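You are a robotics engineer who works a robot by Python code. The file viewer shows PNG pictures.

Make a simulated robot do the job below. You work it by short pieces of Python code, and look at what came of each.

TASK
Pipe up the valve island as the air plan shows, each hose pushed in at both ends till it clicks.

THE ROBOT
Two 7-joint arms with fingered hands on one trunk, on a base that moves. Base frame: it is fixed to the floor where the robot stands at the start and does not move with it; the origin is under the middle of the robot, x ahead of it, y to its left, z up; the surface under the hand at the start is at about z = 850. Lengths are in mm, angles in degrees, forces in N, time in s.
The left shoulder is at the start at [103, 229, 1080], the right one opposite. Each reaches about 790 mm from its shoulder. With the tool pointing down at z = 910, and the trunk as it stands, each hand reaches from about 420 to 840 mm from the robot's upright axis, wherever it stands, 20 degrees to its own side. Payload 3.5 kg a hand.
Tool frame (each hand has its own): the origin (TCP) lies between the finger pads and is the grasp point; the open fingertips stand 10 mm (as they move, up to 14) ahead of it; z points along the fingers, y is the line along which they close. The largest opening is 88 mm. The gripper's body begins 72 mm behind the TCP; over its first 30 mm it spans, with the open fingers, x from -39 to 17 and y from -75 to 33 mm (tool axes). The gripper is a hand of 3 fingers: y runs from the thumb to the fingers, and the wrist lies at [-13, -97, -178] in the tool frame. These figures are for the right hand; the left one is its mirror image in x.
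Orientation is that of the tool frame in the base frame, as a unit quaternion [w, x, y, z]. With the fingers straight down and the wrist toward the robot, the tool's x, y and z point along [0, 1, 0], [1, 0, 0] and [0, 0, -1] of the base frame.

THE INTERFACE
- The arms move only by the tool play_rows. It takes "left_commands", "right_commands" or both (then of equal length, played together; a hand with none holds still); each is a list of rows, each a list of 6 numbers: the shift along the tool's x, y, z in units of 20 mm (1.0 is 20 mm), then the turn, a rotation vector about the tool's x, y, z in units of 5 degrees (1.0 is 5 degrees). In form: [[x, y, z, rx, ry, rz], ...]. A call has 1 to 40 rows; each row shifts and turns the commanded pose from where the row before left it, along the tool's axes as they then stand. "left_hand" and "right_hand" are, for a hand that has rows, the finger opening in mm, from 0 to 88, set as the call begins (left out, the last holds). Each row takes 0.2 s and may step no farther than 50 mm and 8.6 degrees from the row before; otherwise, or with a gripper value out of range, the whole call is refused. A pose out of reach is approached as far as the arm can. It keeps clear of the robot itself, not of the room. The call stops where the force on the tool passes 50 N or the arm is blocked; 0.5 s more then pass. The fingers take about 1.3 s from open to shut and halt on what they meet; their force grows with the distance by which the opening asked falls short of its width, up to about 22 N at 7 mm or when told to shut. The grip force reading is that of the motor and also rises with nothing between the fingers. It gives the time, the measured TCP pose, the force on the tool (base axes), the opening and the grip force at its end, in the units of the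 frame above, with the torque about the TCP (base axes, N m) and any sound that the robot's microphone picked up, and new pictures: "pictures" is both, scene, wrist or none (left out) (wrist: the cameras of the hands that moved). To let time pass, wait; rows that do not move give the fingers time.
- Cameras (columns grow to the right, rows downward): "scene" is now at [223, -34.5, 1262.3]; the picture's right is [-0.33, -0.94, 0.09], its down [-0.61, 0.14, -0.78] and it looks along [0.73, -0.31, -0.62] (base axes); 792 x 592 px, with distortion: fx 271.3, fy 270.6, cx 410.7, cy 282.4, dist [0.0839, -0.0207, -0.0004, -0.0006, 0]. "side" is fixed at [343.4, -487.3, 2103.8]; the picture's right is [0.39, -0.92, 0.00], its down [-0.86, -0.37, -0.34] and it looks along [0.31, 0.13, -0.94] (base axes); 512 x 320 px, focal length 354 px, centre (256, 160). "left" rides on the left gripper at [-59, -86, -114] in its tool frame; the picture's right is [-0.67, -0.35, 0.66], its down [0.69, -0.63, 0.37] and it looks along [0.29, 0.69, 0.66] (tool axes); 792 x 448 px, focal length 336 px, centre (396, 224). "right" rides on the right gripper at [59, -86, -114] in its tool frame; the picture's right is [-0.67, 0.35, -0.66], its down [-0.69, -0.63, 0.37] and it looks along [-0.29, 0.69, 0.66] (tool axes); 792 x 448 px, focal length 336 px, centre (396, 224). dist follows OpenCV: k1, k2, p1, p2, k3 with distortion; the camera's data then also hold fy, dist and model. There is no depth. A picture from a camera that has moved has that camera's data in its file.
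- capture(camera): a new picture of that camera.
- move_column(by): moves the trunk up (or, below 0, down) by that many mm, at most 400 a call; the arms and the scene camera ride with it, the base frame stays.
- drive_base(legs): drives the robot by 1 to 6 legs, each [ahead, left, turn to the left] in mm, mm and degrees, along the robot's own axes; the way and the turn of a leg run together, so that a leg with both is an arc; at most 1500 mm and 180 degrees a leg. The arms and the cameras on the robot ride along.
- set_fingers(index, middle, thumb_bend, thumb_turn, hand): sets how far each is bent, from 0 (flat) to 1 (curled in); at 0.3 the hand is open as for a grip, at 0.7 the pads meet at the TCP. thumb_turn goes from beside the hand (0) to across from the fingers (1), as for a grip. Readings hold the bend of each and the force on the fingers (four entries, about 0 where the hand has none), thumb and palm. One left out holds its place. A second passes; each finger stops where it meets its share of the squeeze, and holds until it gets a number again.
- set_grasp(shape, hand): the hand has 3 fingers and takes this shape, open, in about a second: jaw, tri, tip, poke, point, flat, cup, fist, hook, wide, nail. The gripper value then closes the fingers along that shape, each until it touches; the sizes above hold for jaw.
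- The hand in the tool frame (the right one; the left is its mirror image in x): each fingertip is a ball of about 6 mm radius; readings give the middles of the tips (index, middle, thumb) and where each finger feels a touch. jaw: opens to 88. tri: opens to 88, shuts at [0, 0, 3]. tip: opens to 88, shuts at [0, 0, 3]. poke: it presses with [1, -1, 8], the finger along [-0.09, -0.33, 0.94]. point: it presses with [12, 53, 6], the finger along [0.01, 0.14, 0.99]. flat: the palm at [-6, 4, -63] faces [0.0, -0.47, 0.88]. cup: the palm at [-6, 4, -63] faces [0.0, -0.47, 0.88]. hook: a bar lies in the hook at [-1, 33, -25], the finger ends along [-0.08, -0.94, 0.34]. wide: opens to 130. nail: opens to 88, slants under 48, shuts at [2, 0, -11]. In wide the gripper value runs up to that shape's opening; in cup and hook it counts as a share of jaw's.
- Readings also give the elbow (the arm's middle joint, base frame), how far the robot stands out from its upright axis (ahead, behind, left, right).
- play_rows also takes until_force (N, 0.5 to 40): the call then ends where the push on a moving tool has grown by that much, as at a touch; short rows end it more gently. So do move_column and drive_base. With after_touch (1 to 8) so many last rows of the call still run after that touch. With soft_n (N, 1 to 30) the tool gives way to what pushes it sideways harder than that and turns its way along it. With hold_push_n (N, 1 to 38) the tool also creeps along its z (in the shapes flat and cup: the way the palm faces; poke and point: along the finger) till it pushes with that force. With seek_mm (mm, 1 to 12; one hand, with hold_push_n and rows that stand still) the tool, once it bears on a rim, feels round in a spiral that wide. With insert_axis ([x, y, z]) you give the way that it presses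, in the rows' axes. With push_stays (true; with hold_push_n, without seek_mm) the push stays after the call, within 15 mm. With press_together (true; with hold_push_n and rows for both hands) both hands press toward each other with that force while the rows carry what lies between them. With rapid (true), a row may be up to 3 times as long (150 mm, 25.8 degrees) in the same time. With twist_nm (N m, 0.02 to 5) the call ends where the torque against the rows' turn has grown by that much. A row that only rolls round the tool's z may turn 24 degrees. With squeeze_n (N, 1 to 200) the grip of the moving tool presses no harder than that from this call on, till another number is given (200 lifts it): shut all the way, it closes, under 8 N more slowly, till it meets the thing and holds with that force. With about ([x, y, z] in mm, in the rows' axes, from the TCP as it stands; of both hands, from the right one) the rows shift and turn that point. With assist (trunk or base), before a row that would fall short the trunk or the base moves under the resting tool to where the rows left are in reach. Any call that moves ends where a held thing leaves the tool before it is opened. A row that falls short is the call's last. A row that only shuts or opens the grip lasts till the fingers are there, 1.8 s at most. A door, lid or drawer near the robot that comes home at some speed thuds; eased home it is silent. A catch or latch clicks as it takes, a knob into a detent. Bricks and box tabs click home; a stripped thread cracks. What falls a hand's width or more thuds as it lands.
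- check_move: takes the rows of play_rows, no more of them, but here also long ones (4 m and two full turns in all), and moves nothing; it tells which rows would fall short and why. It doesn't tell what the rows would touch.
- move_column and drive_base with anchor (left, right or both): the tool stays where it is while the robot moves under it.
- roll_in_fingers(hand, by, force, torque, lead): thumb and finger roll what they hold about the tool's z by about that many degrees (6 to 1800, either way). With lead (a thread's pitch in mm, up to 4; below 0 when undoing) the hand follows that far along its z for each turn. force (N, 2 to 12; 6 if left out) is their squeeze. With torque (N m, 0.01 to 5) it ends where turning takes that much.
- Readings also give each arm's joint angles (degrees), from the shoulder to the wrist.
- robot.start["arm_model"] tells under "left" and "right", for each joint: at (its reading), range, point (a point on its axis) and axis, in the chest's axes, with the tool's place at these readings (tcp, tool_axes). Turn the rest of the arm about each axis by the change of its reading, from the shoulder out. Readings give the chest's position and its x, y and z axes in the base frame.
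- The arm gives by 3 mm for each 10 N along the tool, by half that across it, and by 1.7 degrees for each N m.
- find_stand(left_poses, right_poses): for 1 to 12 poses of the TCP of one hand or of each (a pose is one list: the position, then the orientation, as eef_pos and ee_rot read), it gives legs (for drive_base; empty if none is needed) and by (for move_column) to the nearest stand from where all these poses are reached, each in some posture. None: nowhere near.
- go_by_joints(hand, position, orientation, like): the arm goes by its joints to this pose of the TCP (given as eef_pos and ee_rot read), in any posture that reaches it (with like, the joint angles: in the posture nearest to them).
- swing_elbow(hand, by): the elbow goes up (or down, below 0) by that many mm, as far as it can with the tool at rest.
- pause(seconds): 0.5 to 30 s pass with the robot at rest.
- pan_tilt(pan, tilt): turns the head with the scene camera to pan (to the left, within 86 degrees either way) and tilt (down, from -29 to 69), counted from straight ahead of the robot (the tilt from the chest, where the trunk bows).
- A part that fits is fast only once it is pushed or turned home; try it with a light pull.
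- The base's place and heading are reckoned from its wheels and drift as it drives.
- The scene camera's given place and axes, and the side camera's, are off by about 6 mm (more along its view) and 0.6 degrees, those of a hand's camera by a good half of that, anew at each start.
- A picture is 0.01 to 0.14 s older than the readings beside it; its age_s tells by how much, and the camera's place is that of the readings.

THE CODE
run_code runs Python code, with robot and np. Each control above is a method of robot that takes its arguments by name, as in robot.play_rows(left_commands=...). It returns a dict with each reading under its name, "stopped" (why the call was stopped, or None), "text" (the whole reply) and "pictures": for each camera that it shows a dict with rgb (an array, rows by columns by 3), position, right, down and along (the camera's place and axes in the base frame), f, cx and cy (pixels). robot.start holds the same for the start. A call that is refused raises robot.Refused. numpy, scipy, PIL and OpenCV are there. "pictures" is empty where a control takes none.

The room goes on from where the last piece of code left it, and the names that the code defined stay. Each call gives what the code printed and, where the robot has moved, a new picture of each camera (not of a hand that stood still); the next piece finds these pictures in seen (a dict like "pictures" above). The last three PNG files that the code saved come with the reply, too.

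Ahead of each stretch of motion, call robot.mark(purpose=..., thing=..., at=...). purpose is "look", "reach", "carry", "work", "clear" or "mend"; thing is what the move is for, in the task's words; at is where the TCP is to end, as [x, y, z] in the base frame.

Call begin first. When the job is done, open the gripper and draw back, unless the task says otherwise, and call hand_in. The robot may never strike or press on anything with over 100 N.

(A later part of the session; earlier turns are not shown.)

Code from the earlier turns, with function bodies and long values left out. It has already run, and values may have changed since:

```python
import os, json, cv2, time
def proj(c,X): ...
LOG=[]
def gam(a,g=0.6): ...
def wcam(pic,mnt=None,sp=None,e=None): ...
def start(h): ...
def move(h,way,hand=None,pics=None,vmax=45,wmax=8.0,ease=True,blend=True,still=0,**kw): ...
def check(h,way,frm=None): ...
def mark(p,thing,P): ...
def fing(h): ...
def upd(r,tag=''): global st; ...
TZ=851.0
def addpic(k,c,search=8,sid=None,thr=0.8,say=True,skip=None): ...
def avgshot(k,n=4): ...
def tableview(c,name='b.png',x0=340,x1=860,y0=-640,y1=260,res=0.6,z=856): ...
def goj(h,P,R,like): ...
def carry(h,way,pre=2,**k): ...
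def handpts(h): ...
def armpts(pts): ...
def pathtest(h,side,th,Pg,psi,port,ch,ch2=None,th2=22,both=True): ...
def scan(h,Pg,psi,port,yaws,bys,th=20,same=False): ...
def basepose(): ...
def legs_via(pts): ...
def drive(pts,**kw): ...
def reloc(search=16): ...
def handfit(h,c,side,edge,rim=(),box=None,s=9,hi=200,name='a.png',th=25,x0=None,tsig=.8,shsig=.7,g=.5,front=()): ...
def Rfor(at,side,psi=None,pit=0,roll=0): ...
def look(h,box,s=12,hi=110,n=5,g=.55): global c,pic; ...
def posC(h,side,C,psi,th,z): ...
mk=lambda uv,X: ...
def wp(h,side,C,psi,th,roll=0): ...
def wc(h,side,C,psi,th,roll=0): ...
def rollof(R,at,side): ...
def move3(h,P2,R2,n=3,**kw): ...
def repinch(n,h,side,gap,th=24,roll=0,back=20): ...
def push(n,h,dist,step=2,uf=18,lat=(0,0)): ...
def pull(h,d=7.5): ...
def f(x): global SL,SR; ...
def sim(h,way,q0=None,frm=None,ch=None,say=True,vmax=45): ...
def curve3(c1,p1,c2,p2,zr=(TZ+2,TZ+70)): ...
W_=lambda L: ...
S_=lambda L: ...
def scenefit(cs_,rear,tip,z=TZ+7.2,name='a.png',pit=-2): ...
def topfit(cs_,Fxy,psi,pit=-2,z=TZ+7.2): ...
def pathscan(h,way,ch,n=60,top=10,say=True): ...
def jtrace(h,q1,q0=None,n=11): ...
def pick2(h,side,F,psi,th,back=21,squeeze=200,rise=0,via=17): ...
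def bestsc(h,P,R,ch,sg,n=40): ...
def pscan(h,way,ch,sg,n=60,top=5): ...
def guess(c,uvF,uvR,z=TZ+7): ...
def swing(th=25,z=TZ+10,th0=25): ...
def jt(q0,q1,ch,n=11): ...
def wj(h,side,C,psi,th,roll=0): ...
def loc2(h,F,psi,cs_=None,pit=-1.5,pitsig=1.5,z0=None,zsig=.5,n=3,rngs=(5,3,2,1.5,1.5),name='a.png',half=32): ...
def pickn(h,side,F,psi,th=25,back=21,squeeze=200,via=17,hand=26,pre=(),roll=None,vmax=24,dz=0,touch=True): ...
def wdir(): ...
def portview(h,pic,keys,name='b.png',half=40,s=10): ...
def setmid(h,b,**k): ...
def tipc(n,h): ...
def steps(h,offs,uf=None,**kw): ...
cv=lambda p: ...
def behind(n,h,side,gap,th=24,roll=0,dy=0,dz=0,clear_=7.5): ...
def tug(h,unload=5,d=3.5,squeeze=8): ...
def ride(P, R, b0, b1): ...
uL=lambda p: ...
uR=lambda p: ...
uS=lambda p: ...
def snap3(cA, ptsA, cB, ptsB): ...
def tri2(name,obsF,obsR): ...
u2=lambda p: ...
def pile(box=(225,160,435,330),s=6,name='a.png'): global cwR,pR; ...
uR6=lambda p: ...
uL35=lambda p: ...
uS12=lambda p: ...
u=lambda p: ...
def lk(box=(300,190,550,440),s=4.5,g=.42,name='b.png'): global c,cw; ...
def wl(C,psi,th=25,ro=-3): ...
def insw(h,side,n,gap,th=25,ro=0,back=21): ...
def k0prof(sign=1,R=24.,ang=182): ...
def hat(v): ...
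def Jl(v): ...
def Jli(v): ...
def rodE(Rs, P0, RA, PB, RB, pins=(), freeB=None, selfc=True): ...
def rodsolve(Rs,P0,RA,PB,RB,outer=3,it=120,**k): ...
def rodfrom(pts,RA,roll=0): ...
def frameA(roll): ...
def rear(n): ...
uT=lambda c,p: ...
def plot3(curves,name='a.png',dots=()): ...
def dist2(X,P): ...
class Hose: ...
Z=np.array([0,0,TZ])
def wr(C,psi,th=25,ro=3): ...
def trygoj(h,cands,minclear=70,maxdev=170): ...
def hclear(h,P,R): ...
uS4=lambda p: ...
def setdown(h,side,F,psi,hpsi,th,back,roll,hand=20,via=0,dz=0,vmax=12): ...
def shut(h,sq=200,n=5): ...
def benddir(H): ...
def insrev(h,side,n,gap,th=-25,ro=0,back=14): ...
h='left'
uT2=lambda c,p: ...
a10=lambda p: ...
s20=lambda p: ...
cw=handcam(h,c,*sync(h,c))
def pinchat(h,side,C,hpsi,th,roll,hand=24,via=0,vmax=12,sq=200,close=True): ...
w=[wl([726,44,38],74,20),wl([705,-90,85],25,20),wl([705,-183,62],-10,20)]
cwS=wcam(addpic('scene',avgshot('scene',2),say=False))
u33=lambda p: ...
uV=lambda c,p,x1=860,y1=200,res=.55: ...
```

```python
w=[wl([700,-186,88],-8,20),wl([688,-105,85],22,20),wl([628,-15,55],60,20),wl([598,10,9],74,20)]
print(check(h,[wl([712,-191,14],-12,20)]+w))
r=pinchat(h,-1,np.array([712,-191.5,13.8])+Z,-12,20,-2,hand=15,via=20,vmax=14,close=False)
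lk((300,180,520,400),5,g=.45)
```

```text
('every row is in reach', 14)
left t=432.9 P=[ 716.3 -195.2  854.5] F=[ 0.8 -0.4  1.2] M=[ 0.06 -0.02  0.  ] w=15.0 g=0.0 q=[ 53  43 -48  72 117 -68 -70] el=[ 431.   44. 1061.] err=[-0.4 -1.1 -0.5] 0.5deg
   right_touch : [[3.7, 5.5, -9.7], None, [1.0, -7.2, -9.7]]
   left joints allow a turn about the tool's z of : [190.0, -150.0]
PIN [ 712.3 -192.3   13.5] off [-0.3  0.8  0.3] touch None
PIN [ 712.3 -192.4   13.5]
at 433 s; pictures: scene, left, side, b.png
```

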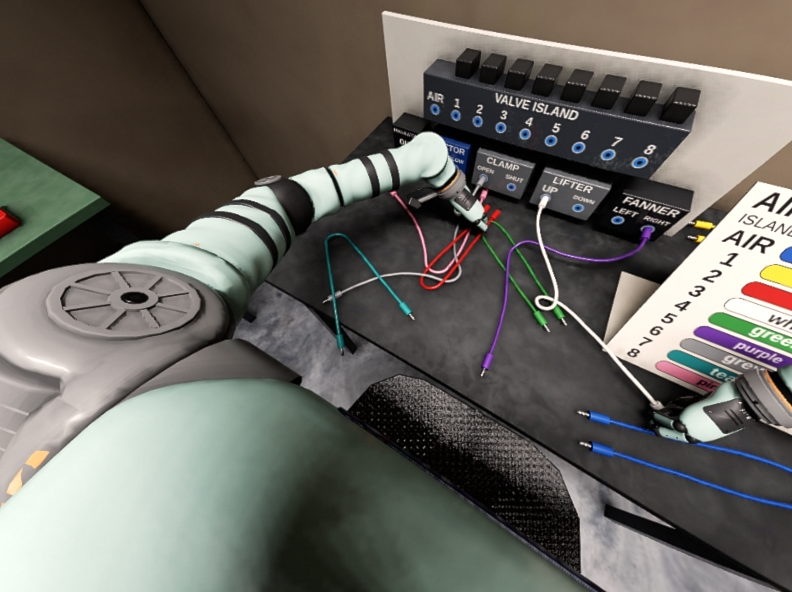

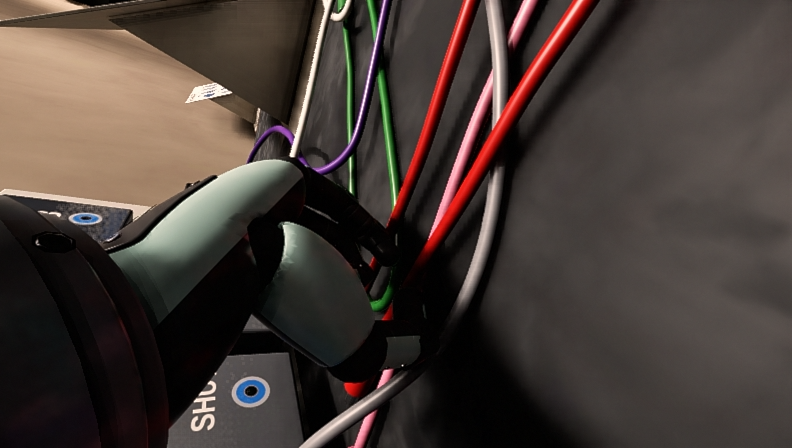

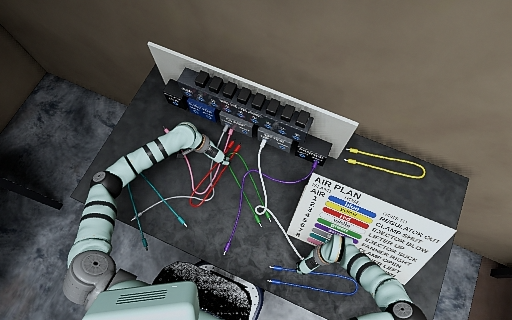

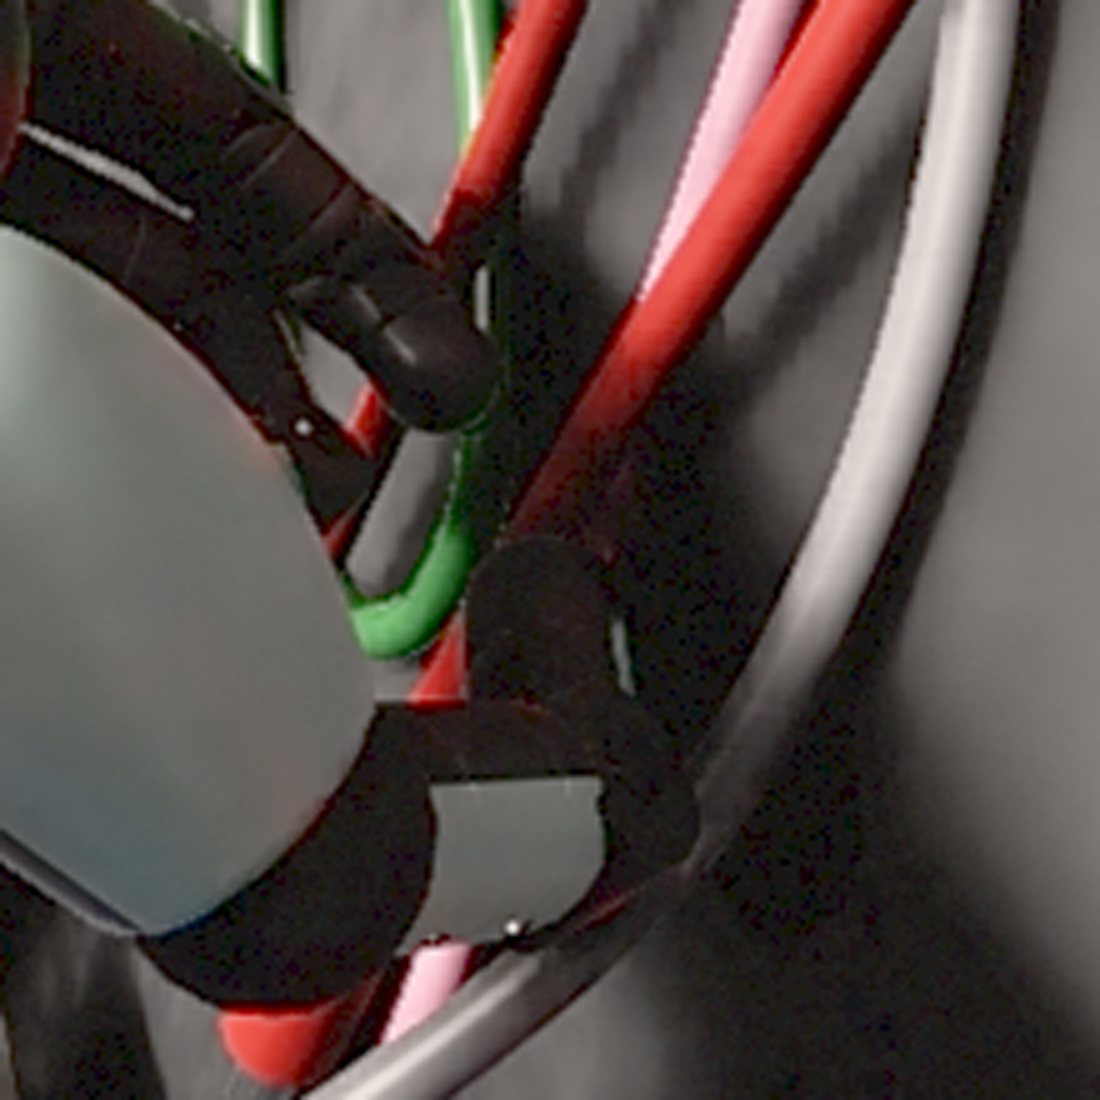

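```python
import inspect
from PIL import Image
cs=avgshot('scene',2); Image.fromarray(cs['rgb']).resize((1584,1184),Image.LANCZOS).save('a.png')
cl=avgshot('left',2); Image.fromarray(cl['rgb']).resize((1584,896),Image.LANCZOS).save('b.png')
cr=avgshot('right',2); Image.fromarray(cr['rgb']).resize((1584,896),Image.LANCZOS).save('c.png')
```

```text
at 433 s; pictures: a.png, b.png, c.png
```

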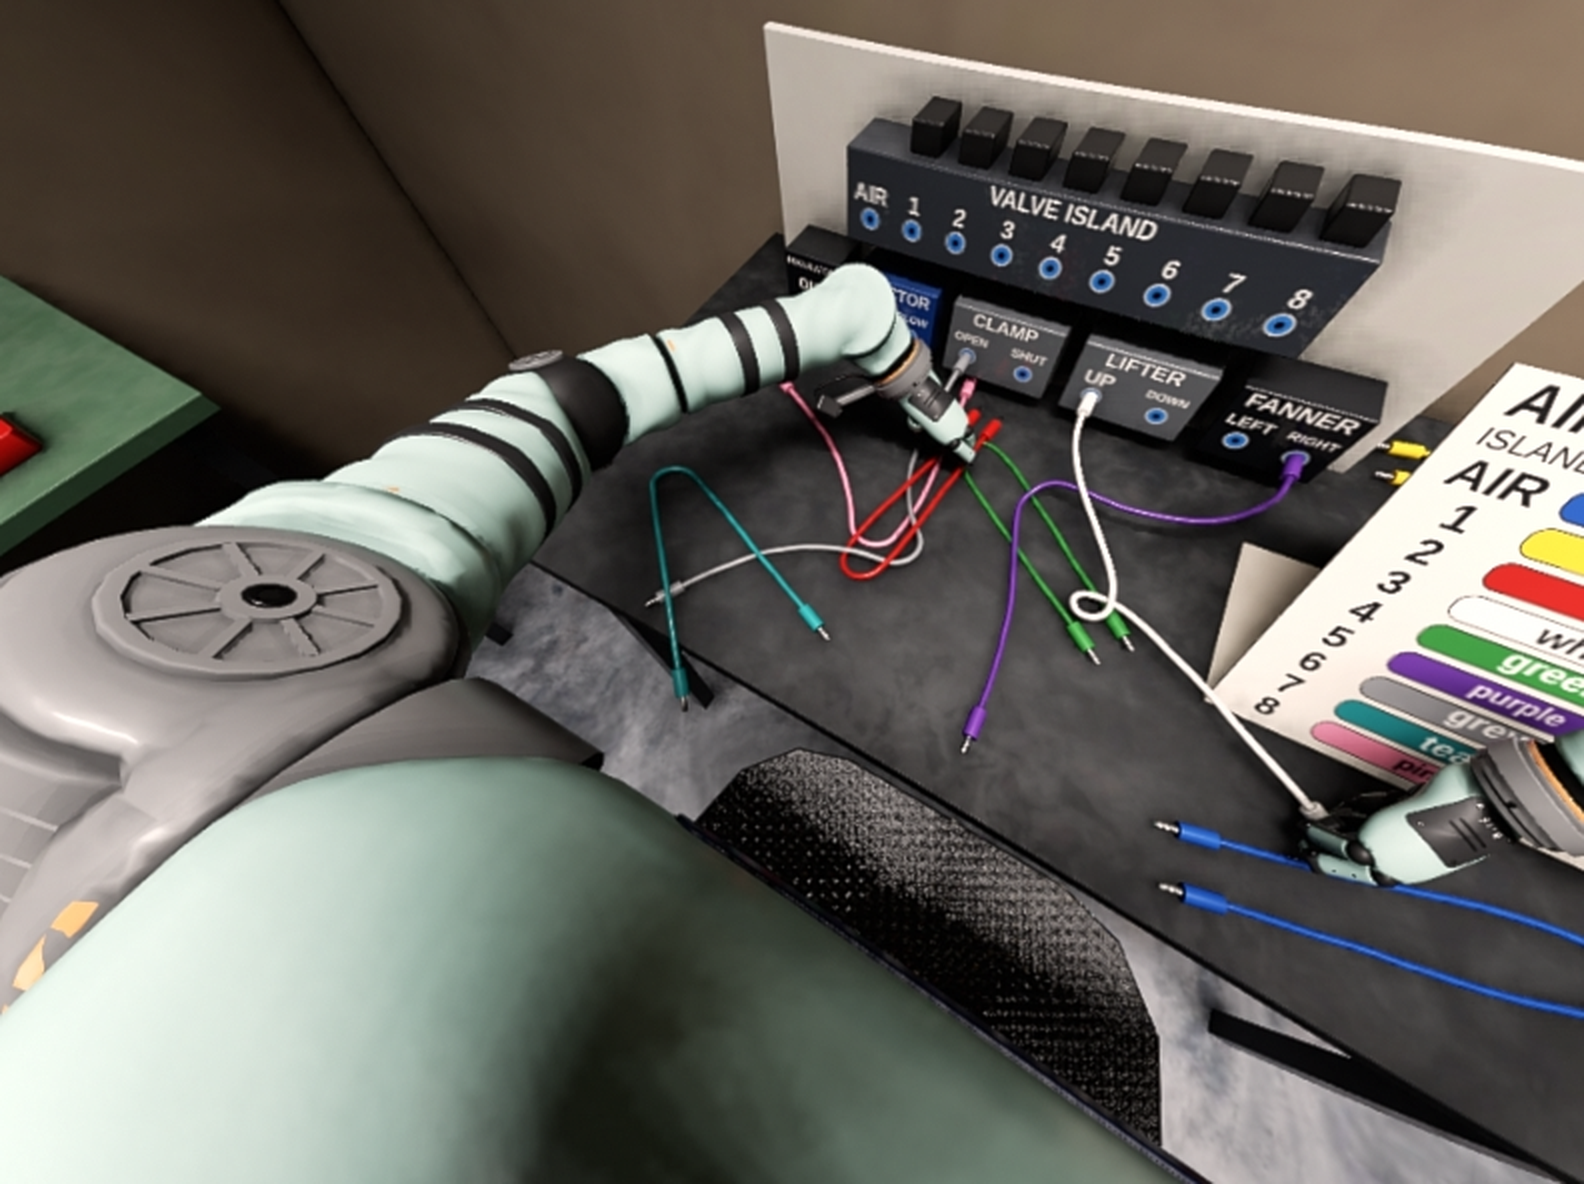

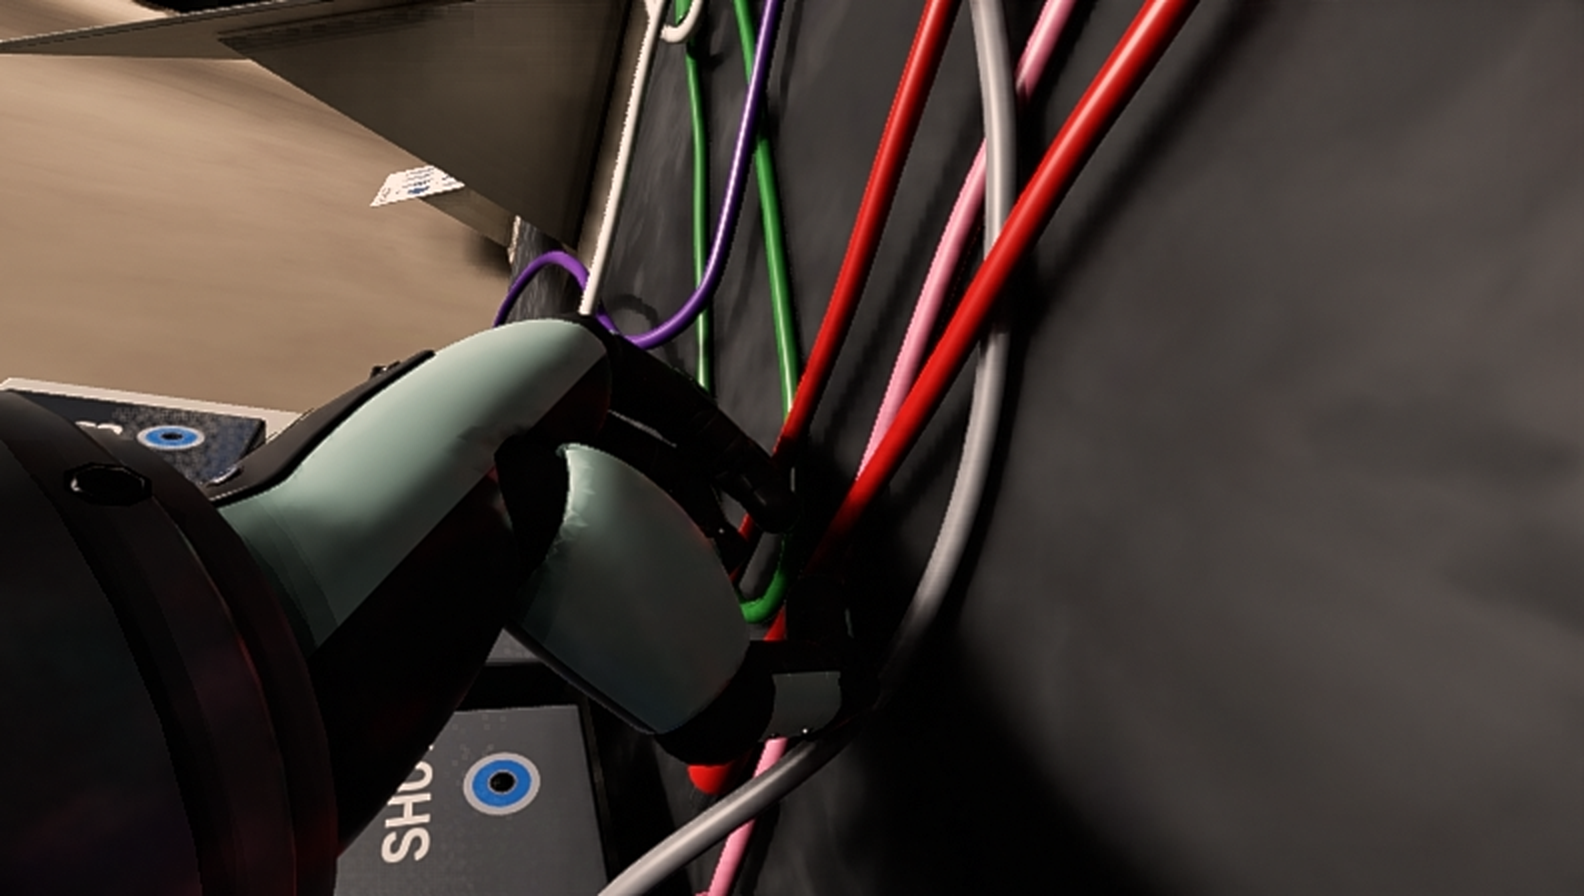

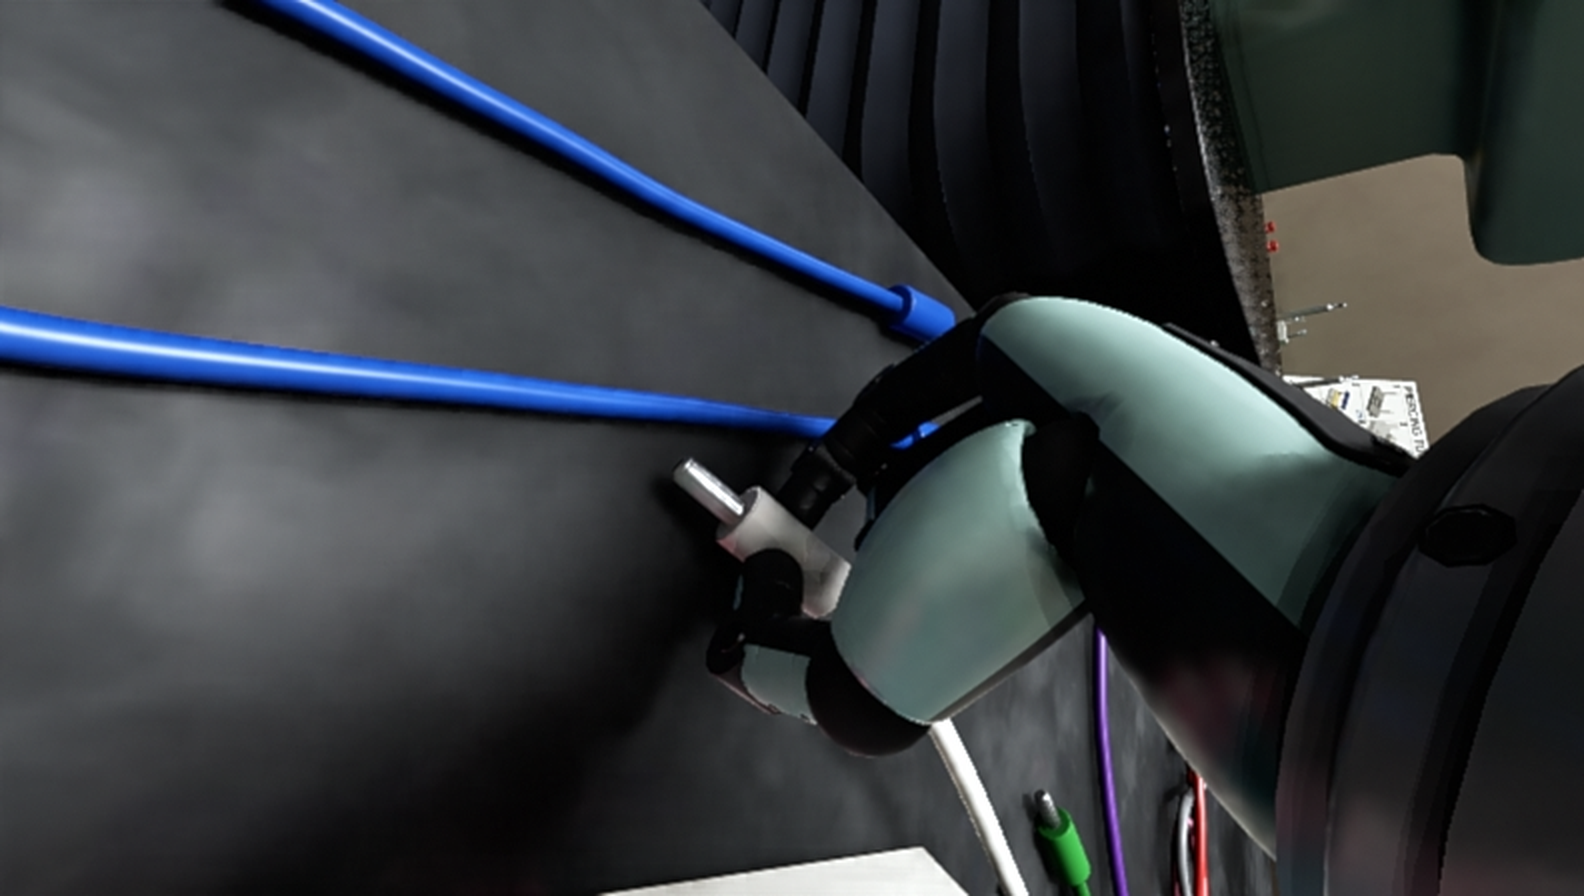

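```python
h='left'
P,R=start(h); mark('reach','red hose',P)
r=shut('left',20)
lk((300,190,550,440))
```

```text
left t=435.0 P=[ 716.  -194.9  854.9] F=[-0.2  0.4  2.6] M=[ 0.03 -0.03 -0.01] w=0.0 g=19.8 q=[ 53  43 -48  72 117 -68 -70] el=[ 431.   44. 1061.] err=[-1.1  0.1  0.2] 0.1deg
   left_mean force : [0.1, 0.33, 1.68]
   right_mean force : [0.22, 0.34, -0.25]
   right_touch : [[2.6, 5.5, -9.3], None, [1.5, -6.4, -8.6]]
   left joints allow a turn about the tool's z of : [190.0, -150.0]
  tips [[-2.7, 2.8, -10.1], [7.5, -3.3, -47.4], [-0.9, -9.3, -10.6]] ff [0.0, 0.0, 0.1, 0.1, 0.0, 0.0] touch None
PIN [ 712.1 -192.3   13.7]
at 435 s; pictures: scene, left, side, b.png
```

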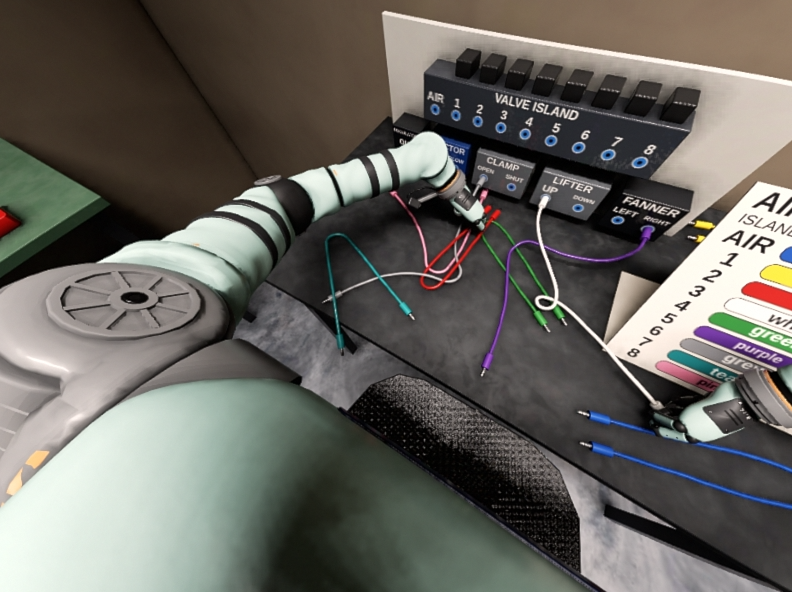

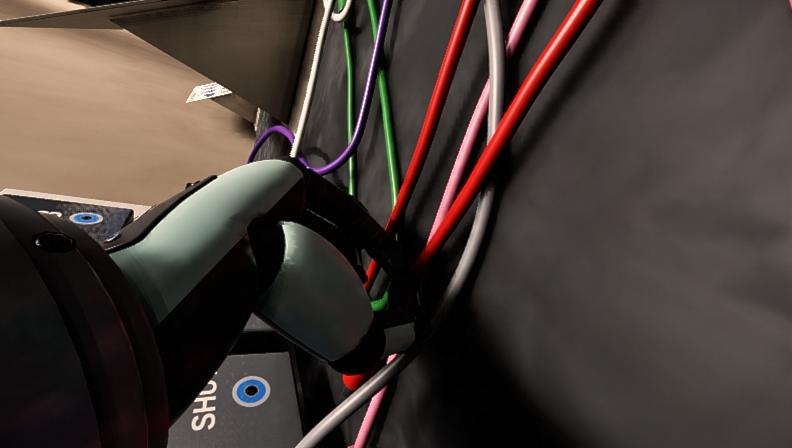

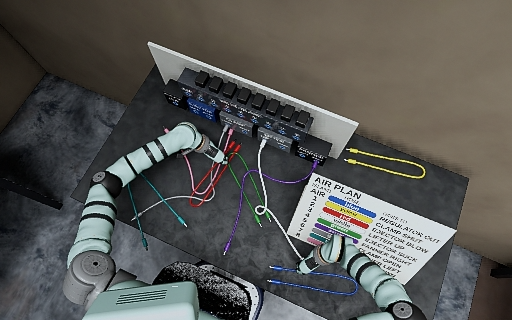

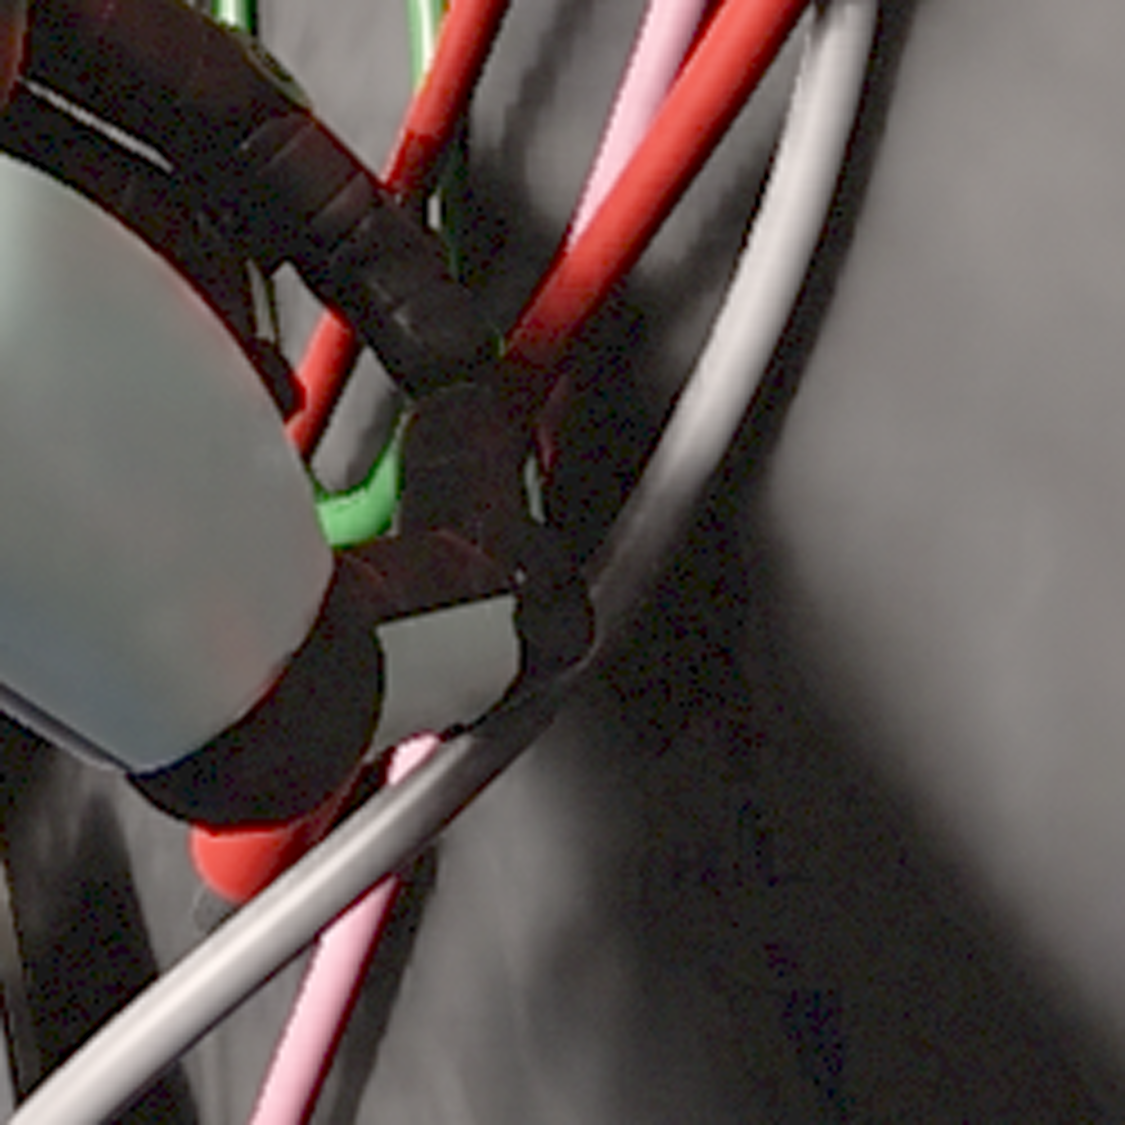

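```python
for i,(tag,r) in enumerate(LOG):
    for hh in ('left','right'):
        if hh+'_fingertips' in r:
            t=np.array(r[hh+'_fingertips']); d=np.linalg.norm(t[0]-t[2])
            if d<15.5: print(i,tag,hh,round(r['t'],1),round(d,1),t[0],t[2],r.get(hh+'_finger forces'),r.get(hh+'_touch'),r[hh+'_grip_force'],r[hh+'_gripper_width'])
```

```text
7 move right 18.4 7.6 [5.  3.  4.9] [ 0.6 -2.3  1.6] [0.0, 0.1, 0.1, 0.0, 0.1, 0.0] None 21.9 0.1
16 move right 39.5 9.1 [  5.    2.  -11.9] [  2.6  -6.6 -13.9] [0.0, 4.4, 0.1, 0.0, 11.9, 0.0] [None, [-5.4, 3.1, -25.4], [3.5, -2.6, -12.3]] 15.1 0.0
17  right 42.9 7.4 [ 3.1  2.5 -9.9] [  1.5  -4.6 -11. ] [0.0, 5.0, 0.0, 0.0, 0.0, 0.0] [None, [-6.9, 2.2, -26.1], None] 15.3 0.0
18 move right 49.6 8.2 [ 3.1  2.5 -9.9] [  1.8  -5.5 -10.8] [0.0, 4.0, 0.0, 0.1, 0.0, 0.0] [None, [-6.2, 1.3, -25.6], None] 10.3 0.0
19 move right 52.4 7.8 [  4.2   2.  -10.6] [  1.6  -5.3 -10.4] [0.1, 2.3, 0.0, 0.1, 0.0, 0.0] [None, [-6.3, 0.9, -25.9], None] 22.0 0.0
32  right 79.4 7.3 [  4.3   0.9 -11.5] [  2.2  -6.1 -12. ] [0.1, 0.1, 0.1, 0.1, 0.0, 0.1] None 9.9 0.0
40  left 98.1 6.6 [ -3.8   1.8 -11.6] [ -2.5  -4.7 -11.6] [0.0, 2.1, 0.0, 0.0, 0.0, 0.1] [None, [6.1, 2.1, -27.1], None] 22.3 0.2
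41  left 99.9 6.3 [ -4.1   1.3 -10.6] [ -3.1  -4.9 -10.6] [0.1, 13.1, 0.0, 0.0, 34.8, 0.1] [None, [5.1, 0.2, -24.7], [-1.0, -2.1, -8.5]] 24.2 0.2
42  left 101.0 6.3 [ -4.1   1.3 -10.6] [ -3.1  -4.9 -10.6] [0.1, 16.7, 0.0, 0.0, 34.4, 0.1] [None, [5.0, 2.0, -24.0], [-1.9, -2.0, -8.5]] 25.5 0.2
43  left 102.4 6.3 [ -4.1   1.3 -10.6] [ -3.1  -4.9 -10.6] [0.0, 12.7, 0.0, 0.1, 36.8, 0.1] [None, [6.2, -0.3, -24.9], [-2.3, -1.3, -8.3]] 24.8 0.2
45  left 105.3 14.0 [-2.6  6.2 -8. ] [ -1.6  -7.1 -12.4] [13.6, 13.4, 0.1, 0.0, 0.5, 0.0] [[-2.4, 7.7, -9.8], [5.4, 6.6, -20.9], [-1.5, -1.5, -15.3]] 13.2 0.1
47  left 107.5 7.1 [ -3.6   1.8 -11.2] [ -3.5  -5.3 -12. ] [0.1, 5.9, 0.0, 0.0, 0.0, 0.0] [None, [5.1, 4.6, -22.9], None] 21.9 0.1
62  left 138.5 8.5 [ -4.2   1.2 -10.9] [ -2.3  -7.  -12.3] [0.1, 2.8, 0.1, 0.1, 0.0, 0.0] [None, [5.8, 3.0, -25.7], None] 7.8 0.0
63 move left 139.4 7.5 [ -4.2   1.2 -10.9] [ -1.4  -5.8 -11.2] [0.0, 3.4, 0.0, 0.1, 0.1, 0.1] [None, [5.8, 4.4, -25.2], None] 10.8 0.0
64 move left 141.6 8.2 [ -4.6   1.7 -10.8] [ -1.4  -5.8 -11.2] [0.0, 2.1, 0.0, 0.0, 0.1, 0.0] [None, [6.2, 2.2, -26.6], None] 12.2 0.0
65  left 142.9 7.8 [-3.7  1.5 -9.7] [ -1.4  -5.8 -11.2] [0.0, 8.2, 0.0, 0.1, 0.0, 0.0] [None, [5.0, 2.6, -25.4], None] 3.9 0.0
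66 move left 145.6 8.9 [ -4.7   2.4 -10.3] [ -1.4  -5.8 -11.2] [0.0, 10.6, 0.1, 0.0, 12.4, 0.0] [None, [5.3, 2.3, -24.4], [-1.2, -3.1, -11.6]] 11.2 0.0
67  left 146.7 8.9 [-6.3  1.3 -9. ] [ -1.4  -5.8 -11.2] [0.0, 10.6, 0.0, 0.0, 12.5, 0.1] [None, [5.1, 2.0, -24.5], [-1.8, -2.9, -11.8]] 11.9 0.0
68  left 147.9 8.9 [-6.3  1.3 -9. ] [ -1.4  -5.8 -11.2] [0.0, 9.5, 0.0, 0.0, 11.7, 0.1] [None, [4.7, 2.2, -24.1], [-3.0, -2.7, -12.3]] 10.8 0.0
69  left 148.4 8.9 [-6.3  1.3 -9. ] [ -1.4  -5.8 -11.2] [0.0, 9.3, 0.1, 0.0, 11.8, 0.0] [None, [5.1, 2.3, -24.5], [-3.1, -3.2, -12.0]] 10.3 0.0
70  left 149.4 8.4 [-6.3  1.3 -9. ] [ -3.   -6.2 -10.9] [0.0, 9.1, 0.1, 0.0, 10.9, 0.1] [None, [4.5, 2.7, -23.0], [-3.4, -3.2, -12.8]] 9.3 0.0
71  left 150.7 9.2 [-6.3  1.3 -9. ] [ -1.9  -6.5 -10.9] [0.1, 17.5, 0.0, 0.1, 9.8, 0.1] [None, [15.1, 25.4, -21.1], [-2.7, -2.4, -11.9]] 13.5 0.0
104  left 206.0 11.5 [-4.6  6.8  3.2] [ 0.4 -3.5  2.2] [0.0, 0.1, 0.1, 0.1, 0.0, 0.0] None 0.1 0.1
128  left 259.0 7.6 [ -4.5   0.2 -11.3] [ -4.2  -7.4 -11.9] [22.5, 2.1, 0.1, 0.1, 0.0, 0.0] [[-3.8, -1.5, -9.8], [9.0, 20.8, -25.4], None] 20.3 0.0
135  left 269.3 15.5 [ -3.3   6.3 -10.6] [ -3.4  -9.1 -12.3] [0.0, 0.1, 0.1, 0.0, 0.1, 0.0] None 19.6 1.7
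159  left 317.3 13.3 [-2.9  3.1 -9.7] [ -2.2  -9.8 -12.7] [0.5, 0.1, 0.0, 0.0, 0.4, 0.0] [[-5.5, 6.8, -3.7], None, [0.8, -31.3, -20.7]] 19.9 0.0
160 move left 319.1 13.6 [-2.6  3.9 -9.7] [ -1.5  -9.6 -10.7] [0.0, 0.0, 0.0, 0.0, 0.1, 0.1] None 9.0 0.0
161 move left 320.6 13.8 [-3.9  3.9 -9.2] [ -1.5  -9.6 -10.7] [0.0, 0.0, 0.0, 0.1, 0.2, 0.1] None 12.4 0.0
162 move left 322.0 12.6 [-3.4  2.8 -9.1] [ -1.5  -9.6 -10.7] [0.1, 0.0, 0.0, 0.0, 0.1, 0.1] None 19.6 0.0
163 move left 324.5 12.6 [-3.4  2.8 -9.1] [ -1.5  -9.6 -10.7] [0.0, 0.0, 0.1, 0.1, 0.0, 0.0] None 19.8 0.0
164 move left 325.7 12.8 [ -3.1   2.9 -10.6] [ -3.3  -9.9 -11.2] [0.0, 0.0, 0.0, 0.0, 0.0, 0.0] None 20.3 0.0
165 move left 328.4 11.9 [ -3.1   2.9 -10.6] [ -1.5  -8.8 -11.9] [0.0, 0.1, 0.0, 0.0, 0.0, 0.0] None 8.9 0.0
166 move left 330.2 11.9 [ -3.1   2.9 -10.6] [ -1.5  -8.8 -11.9] [0.1, 0.1, 0.1, 0.0, 0.0, 0.0] None 8.4 0.0
167 move left 331.0 13.3 [ -3.1   2.9 -10.6] [ -1.6 -10.3 -10.3] [0.0, 0.2, 0.1, 0.0, 0.0, 0.0] None 9.1 0.0
176  right 353.7 7.6 [  4.3   1.2 -12.7] [  2.2  -6.  -11.7] [0.1, 0.1, 0.0, 0.0, 0.0, 0.0] None 22.2 0.0
189  left 379.9 8.1 [ -3.8   0.7 -11.3] [ -2.1  -7.2 -12.2] [0.1, 3.3, 0.0, 0.0, 0.1, 0.1] [None, [7.4, 0.6, -27.0], None] 15.8 0.0
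190 move left 384.4 7.6 [ -3.8   0.7 -11.3] [ -2.1  -6.7 -10.6] [0.1, 2.6, 0.1, 0.0, 0.1, 0.1] [None, [7.8, -0.3, -27.7], None] 14.9 0.0
191 move left 385.7 7.6 [ -3.8   0.7 -11.3] [ -2.1  -6.7 -10.6] [0.0, 1.9, 0.1, 0.1, 0.0, 0.1] [None, [6.4, -2.3, -28.8], None] 15.7 0.0
203  left 410.0 13.9 [ -2.9   5.2 -10.5] [ -1.8  -8.7 -10.7] [2.5, 0.0, 0.0, 0.1, 0.0, 0.0] [[-6.0, 1.1, -4.4], None, None] 19.8 0.0
204  left 412.1 14.4 [-6.8  3.7 -8.9] [ -2.5  -9.9 -11.2] [0.0, 0.1, 0.1, 0.0, 0.0, 0.0] None 9.6 0.0
205 move left 414.2 14.4 [-6.8  3.7 -8.9] [ -2.5  -9.9 -11.2] [0.0, 0.0, 0.0, 0.0, 0.0, 0.0] None 8.7 0.0
216  left 435.0 12.2 [ -2.7   2.8 -10.1] [ -0.9  -9.3 -10.6] [0.0, 0.0, 0.1, 0.1, 0.0, 0.0] None 19.8 0.0
at 435 s; pictures: none, as the robot has not moved
```

```python
mark('carry','red hose',w[-1][0])
r=carry('left',w[:2])
```

```text
rows 9
left t=437.2 P=[ 692.7 -104.7  926.2] F=[ 1.  -0.5  0.2] M=[-0.01 -0.03  0.02] w=0.0 g=20.4 q=[ 48  67 -48 100  94 -48 -24] el=[ 371.  136. 1123.] err=[-0.7 -0.  -0.1] 0.3deg
   right_touch : [[3.3, 6.0, -10.3], None, [1.3, -6.5, -8.8]]
   left joints allow a turn about the tool's z of : [220.0, -180.0]
  tips [[-2.7, 2.8, -10.1], [7.0, -2.3, -48.7], [-1.1, -7.8, -10.4]] ff [0.1, 0.1, 0.0, 0.1, 0.0, 0.0] touch None
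at 437 s; pictures: scene, left, side
```

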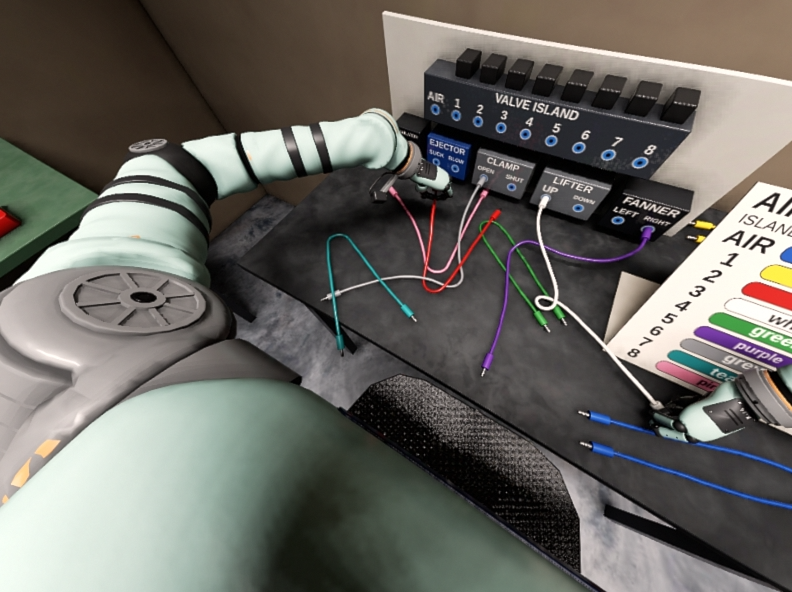

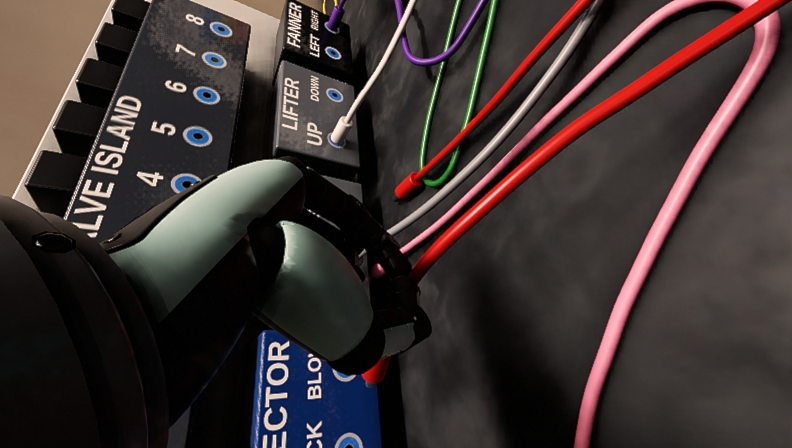

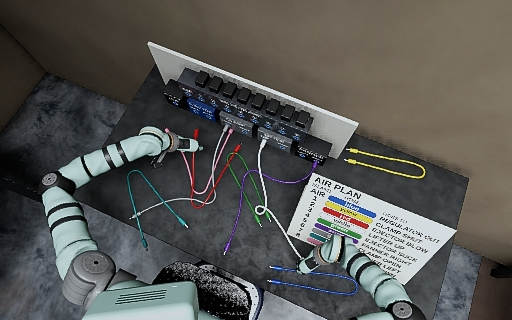

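```python
cs=avgshot('scene',3); cwS=wcam(addpic('scene',cs,say=False))
tableview(cwS,'a.png',330,860,-480,260,.55,TZ+4)
box=(300,170,580,380)
Image.fromarray(cv2.resize(gam(cs['rgb'][box[1]:box[3],box[0]:box[2]],.7),None,fx=5,fy=5,interpolation=cv2.INTER_CUBIC)).save('b.png')
```

```text
at 438 s; pictures: a.png, b.png
```

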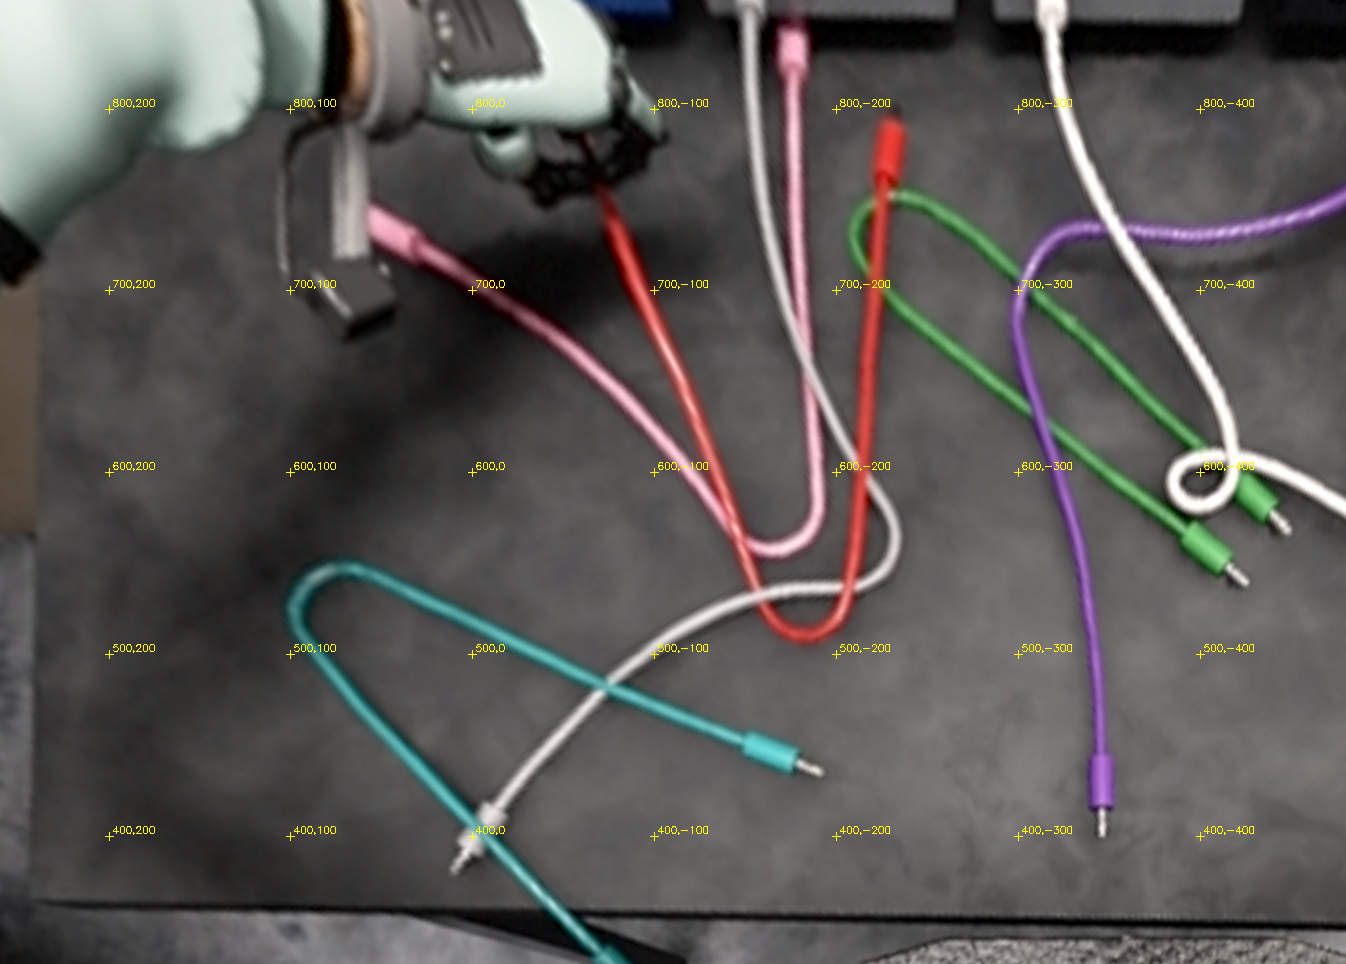

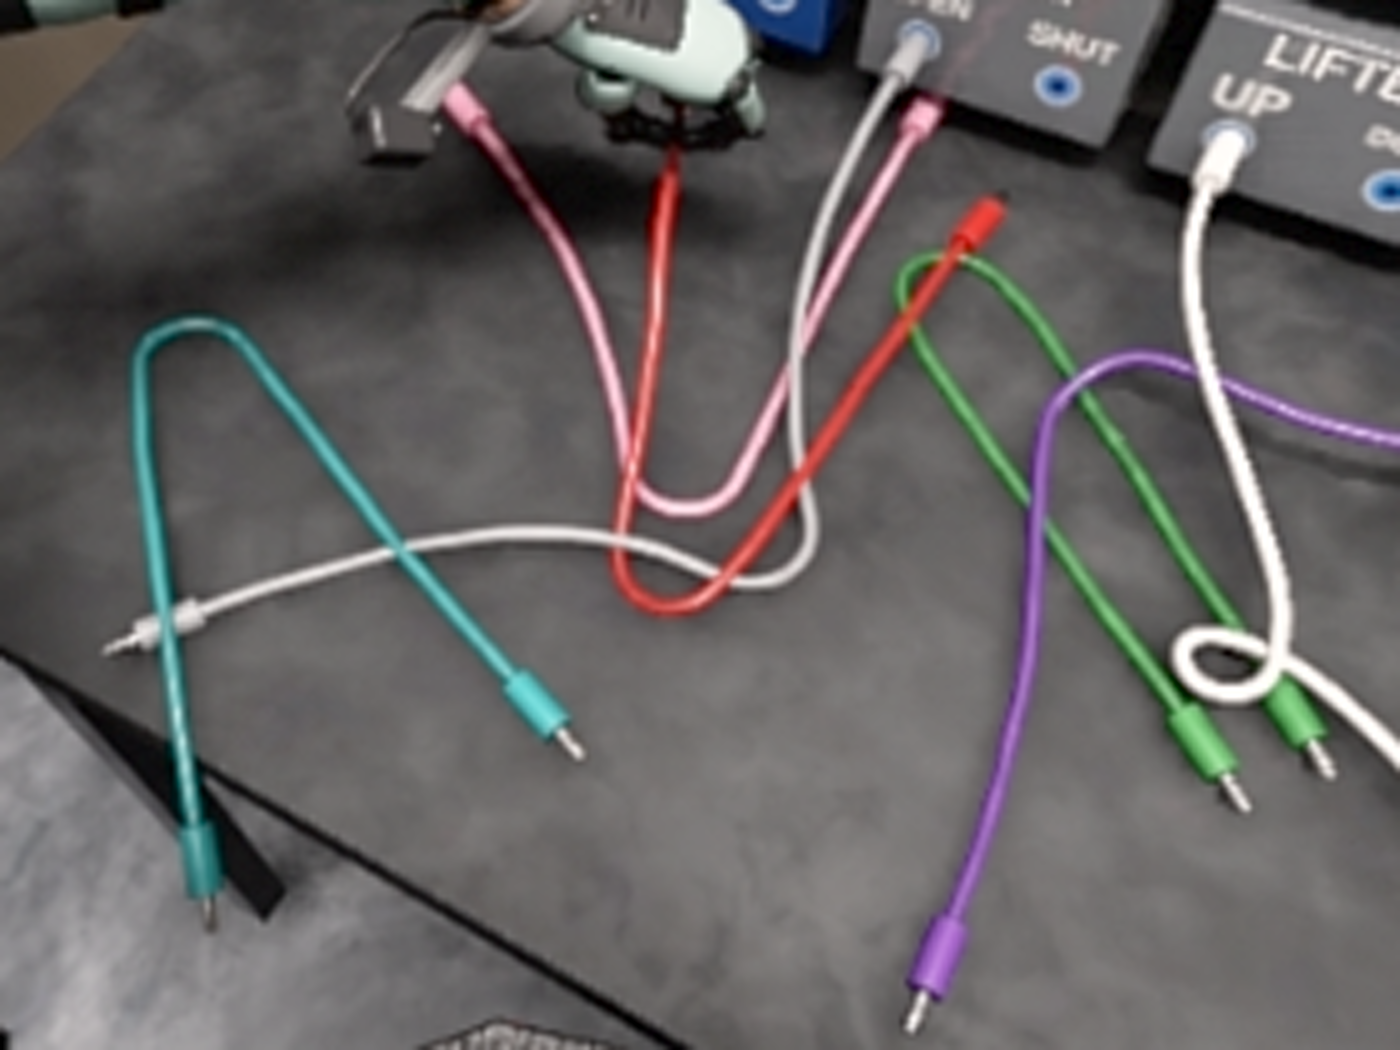

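```python
cs=avgshot('scene',8)
box=(405,255,475,305)
Image.fromarray(cv2.resize(gam(cs['rgb'][box[1]:box[3],box[0]:box[2]],.9),None,fx=18,fy=18,interpolation=cv2.INTER_CUBIC)).save('b.png')
cd=avgshot('side',8); box=(165,165,245,220)
Image.fromarray(cv2.resize(gam(cd['rgb'][box[1]:box[3],box[0]:box[2]],.9),None,fx=16,fy=16,interpolation=cv2.INTER_CUBIC)).save('a.png')
```

```text
at 438 s; pictures: b.png, a.png
```

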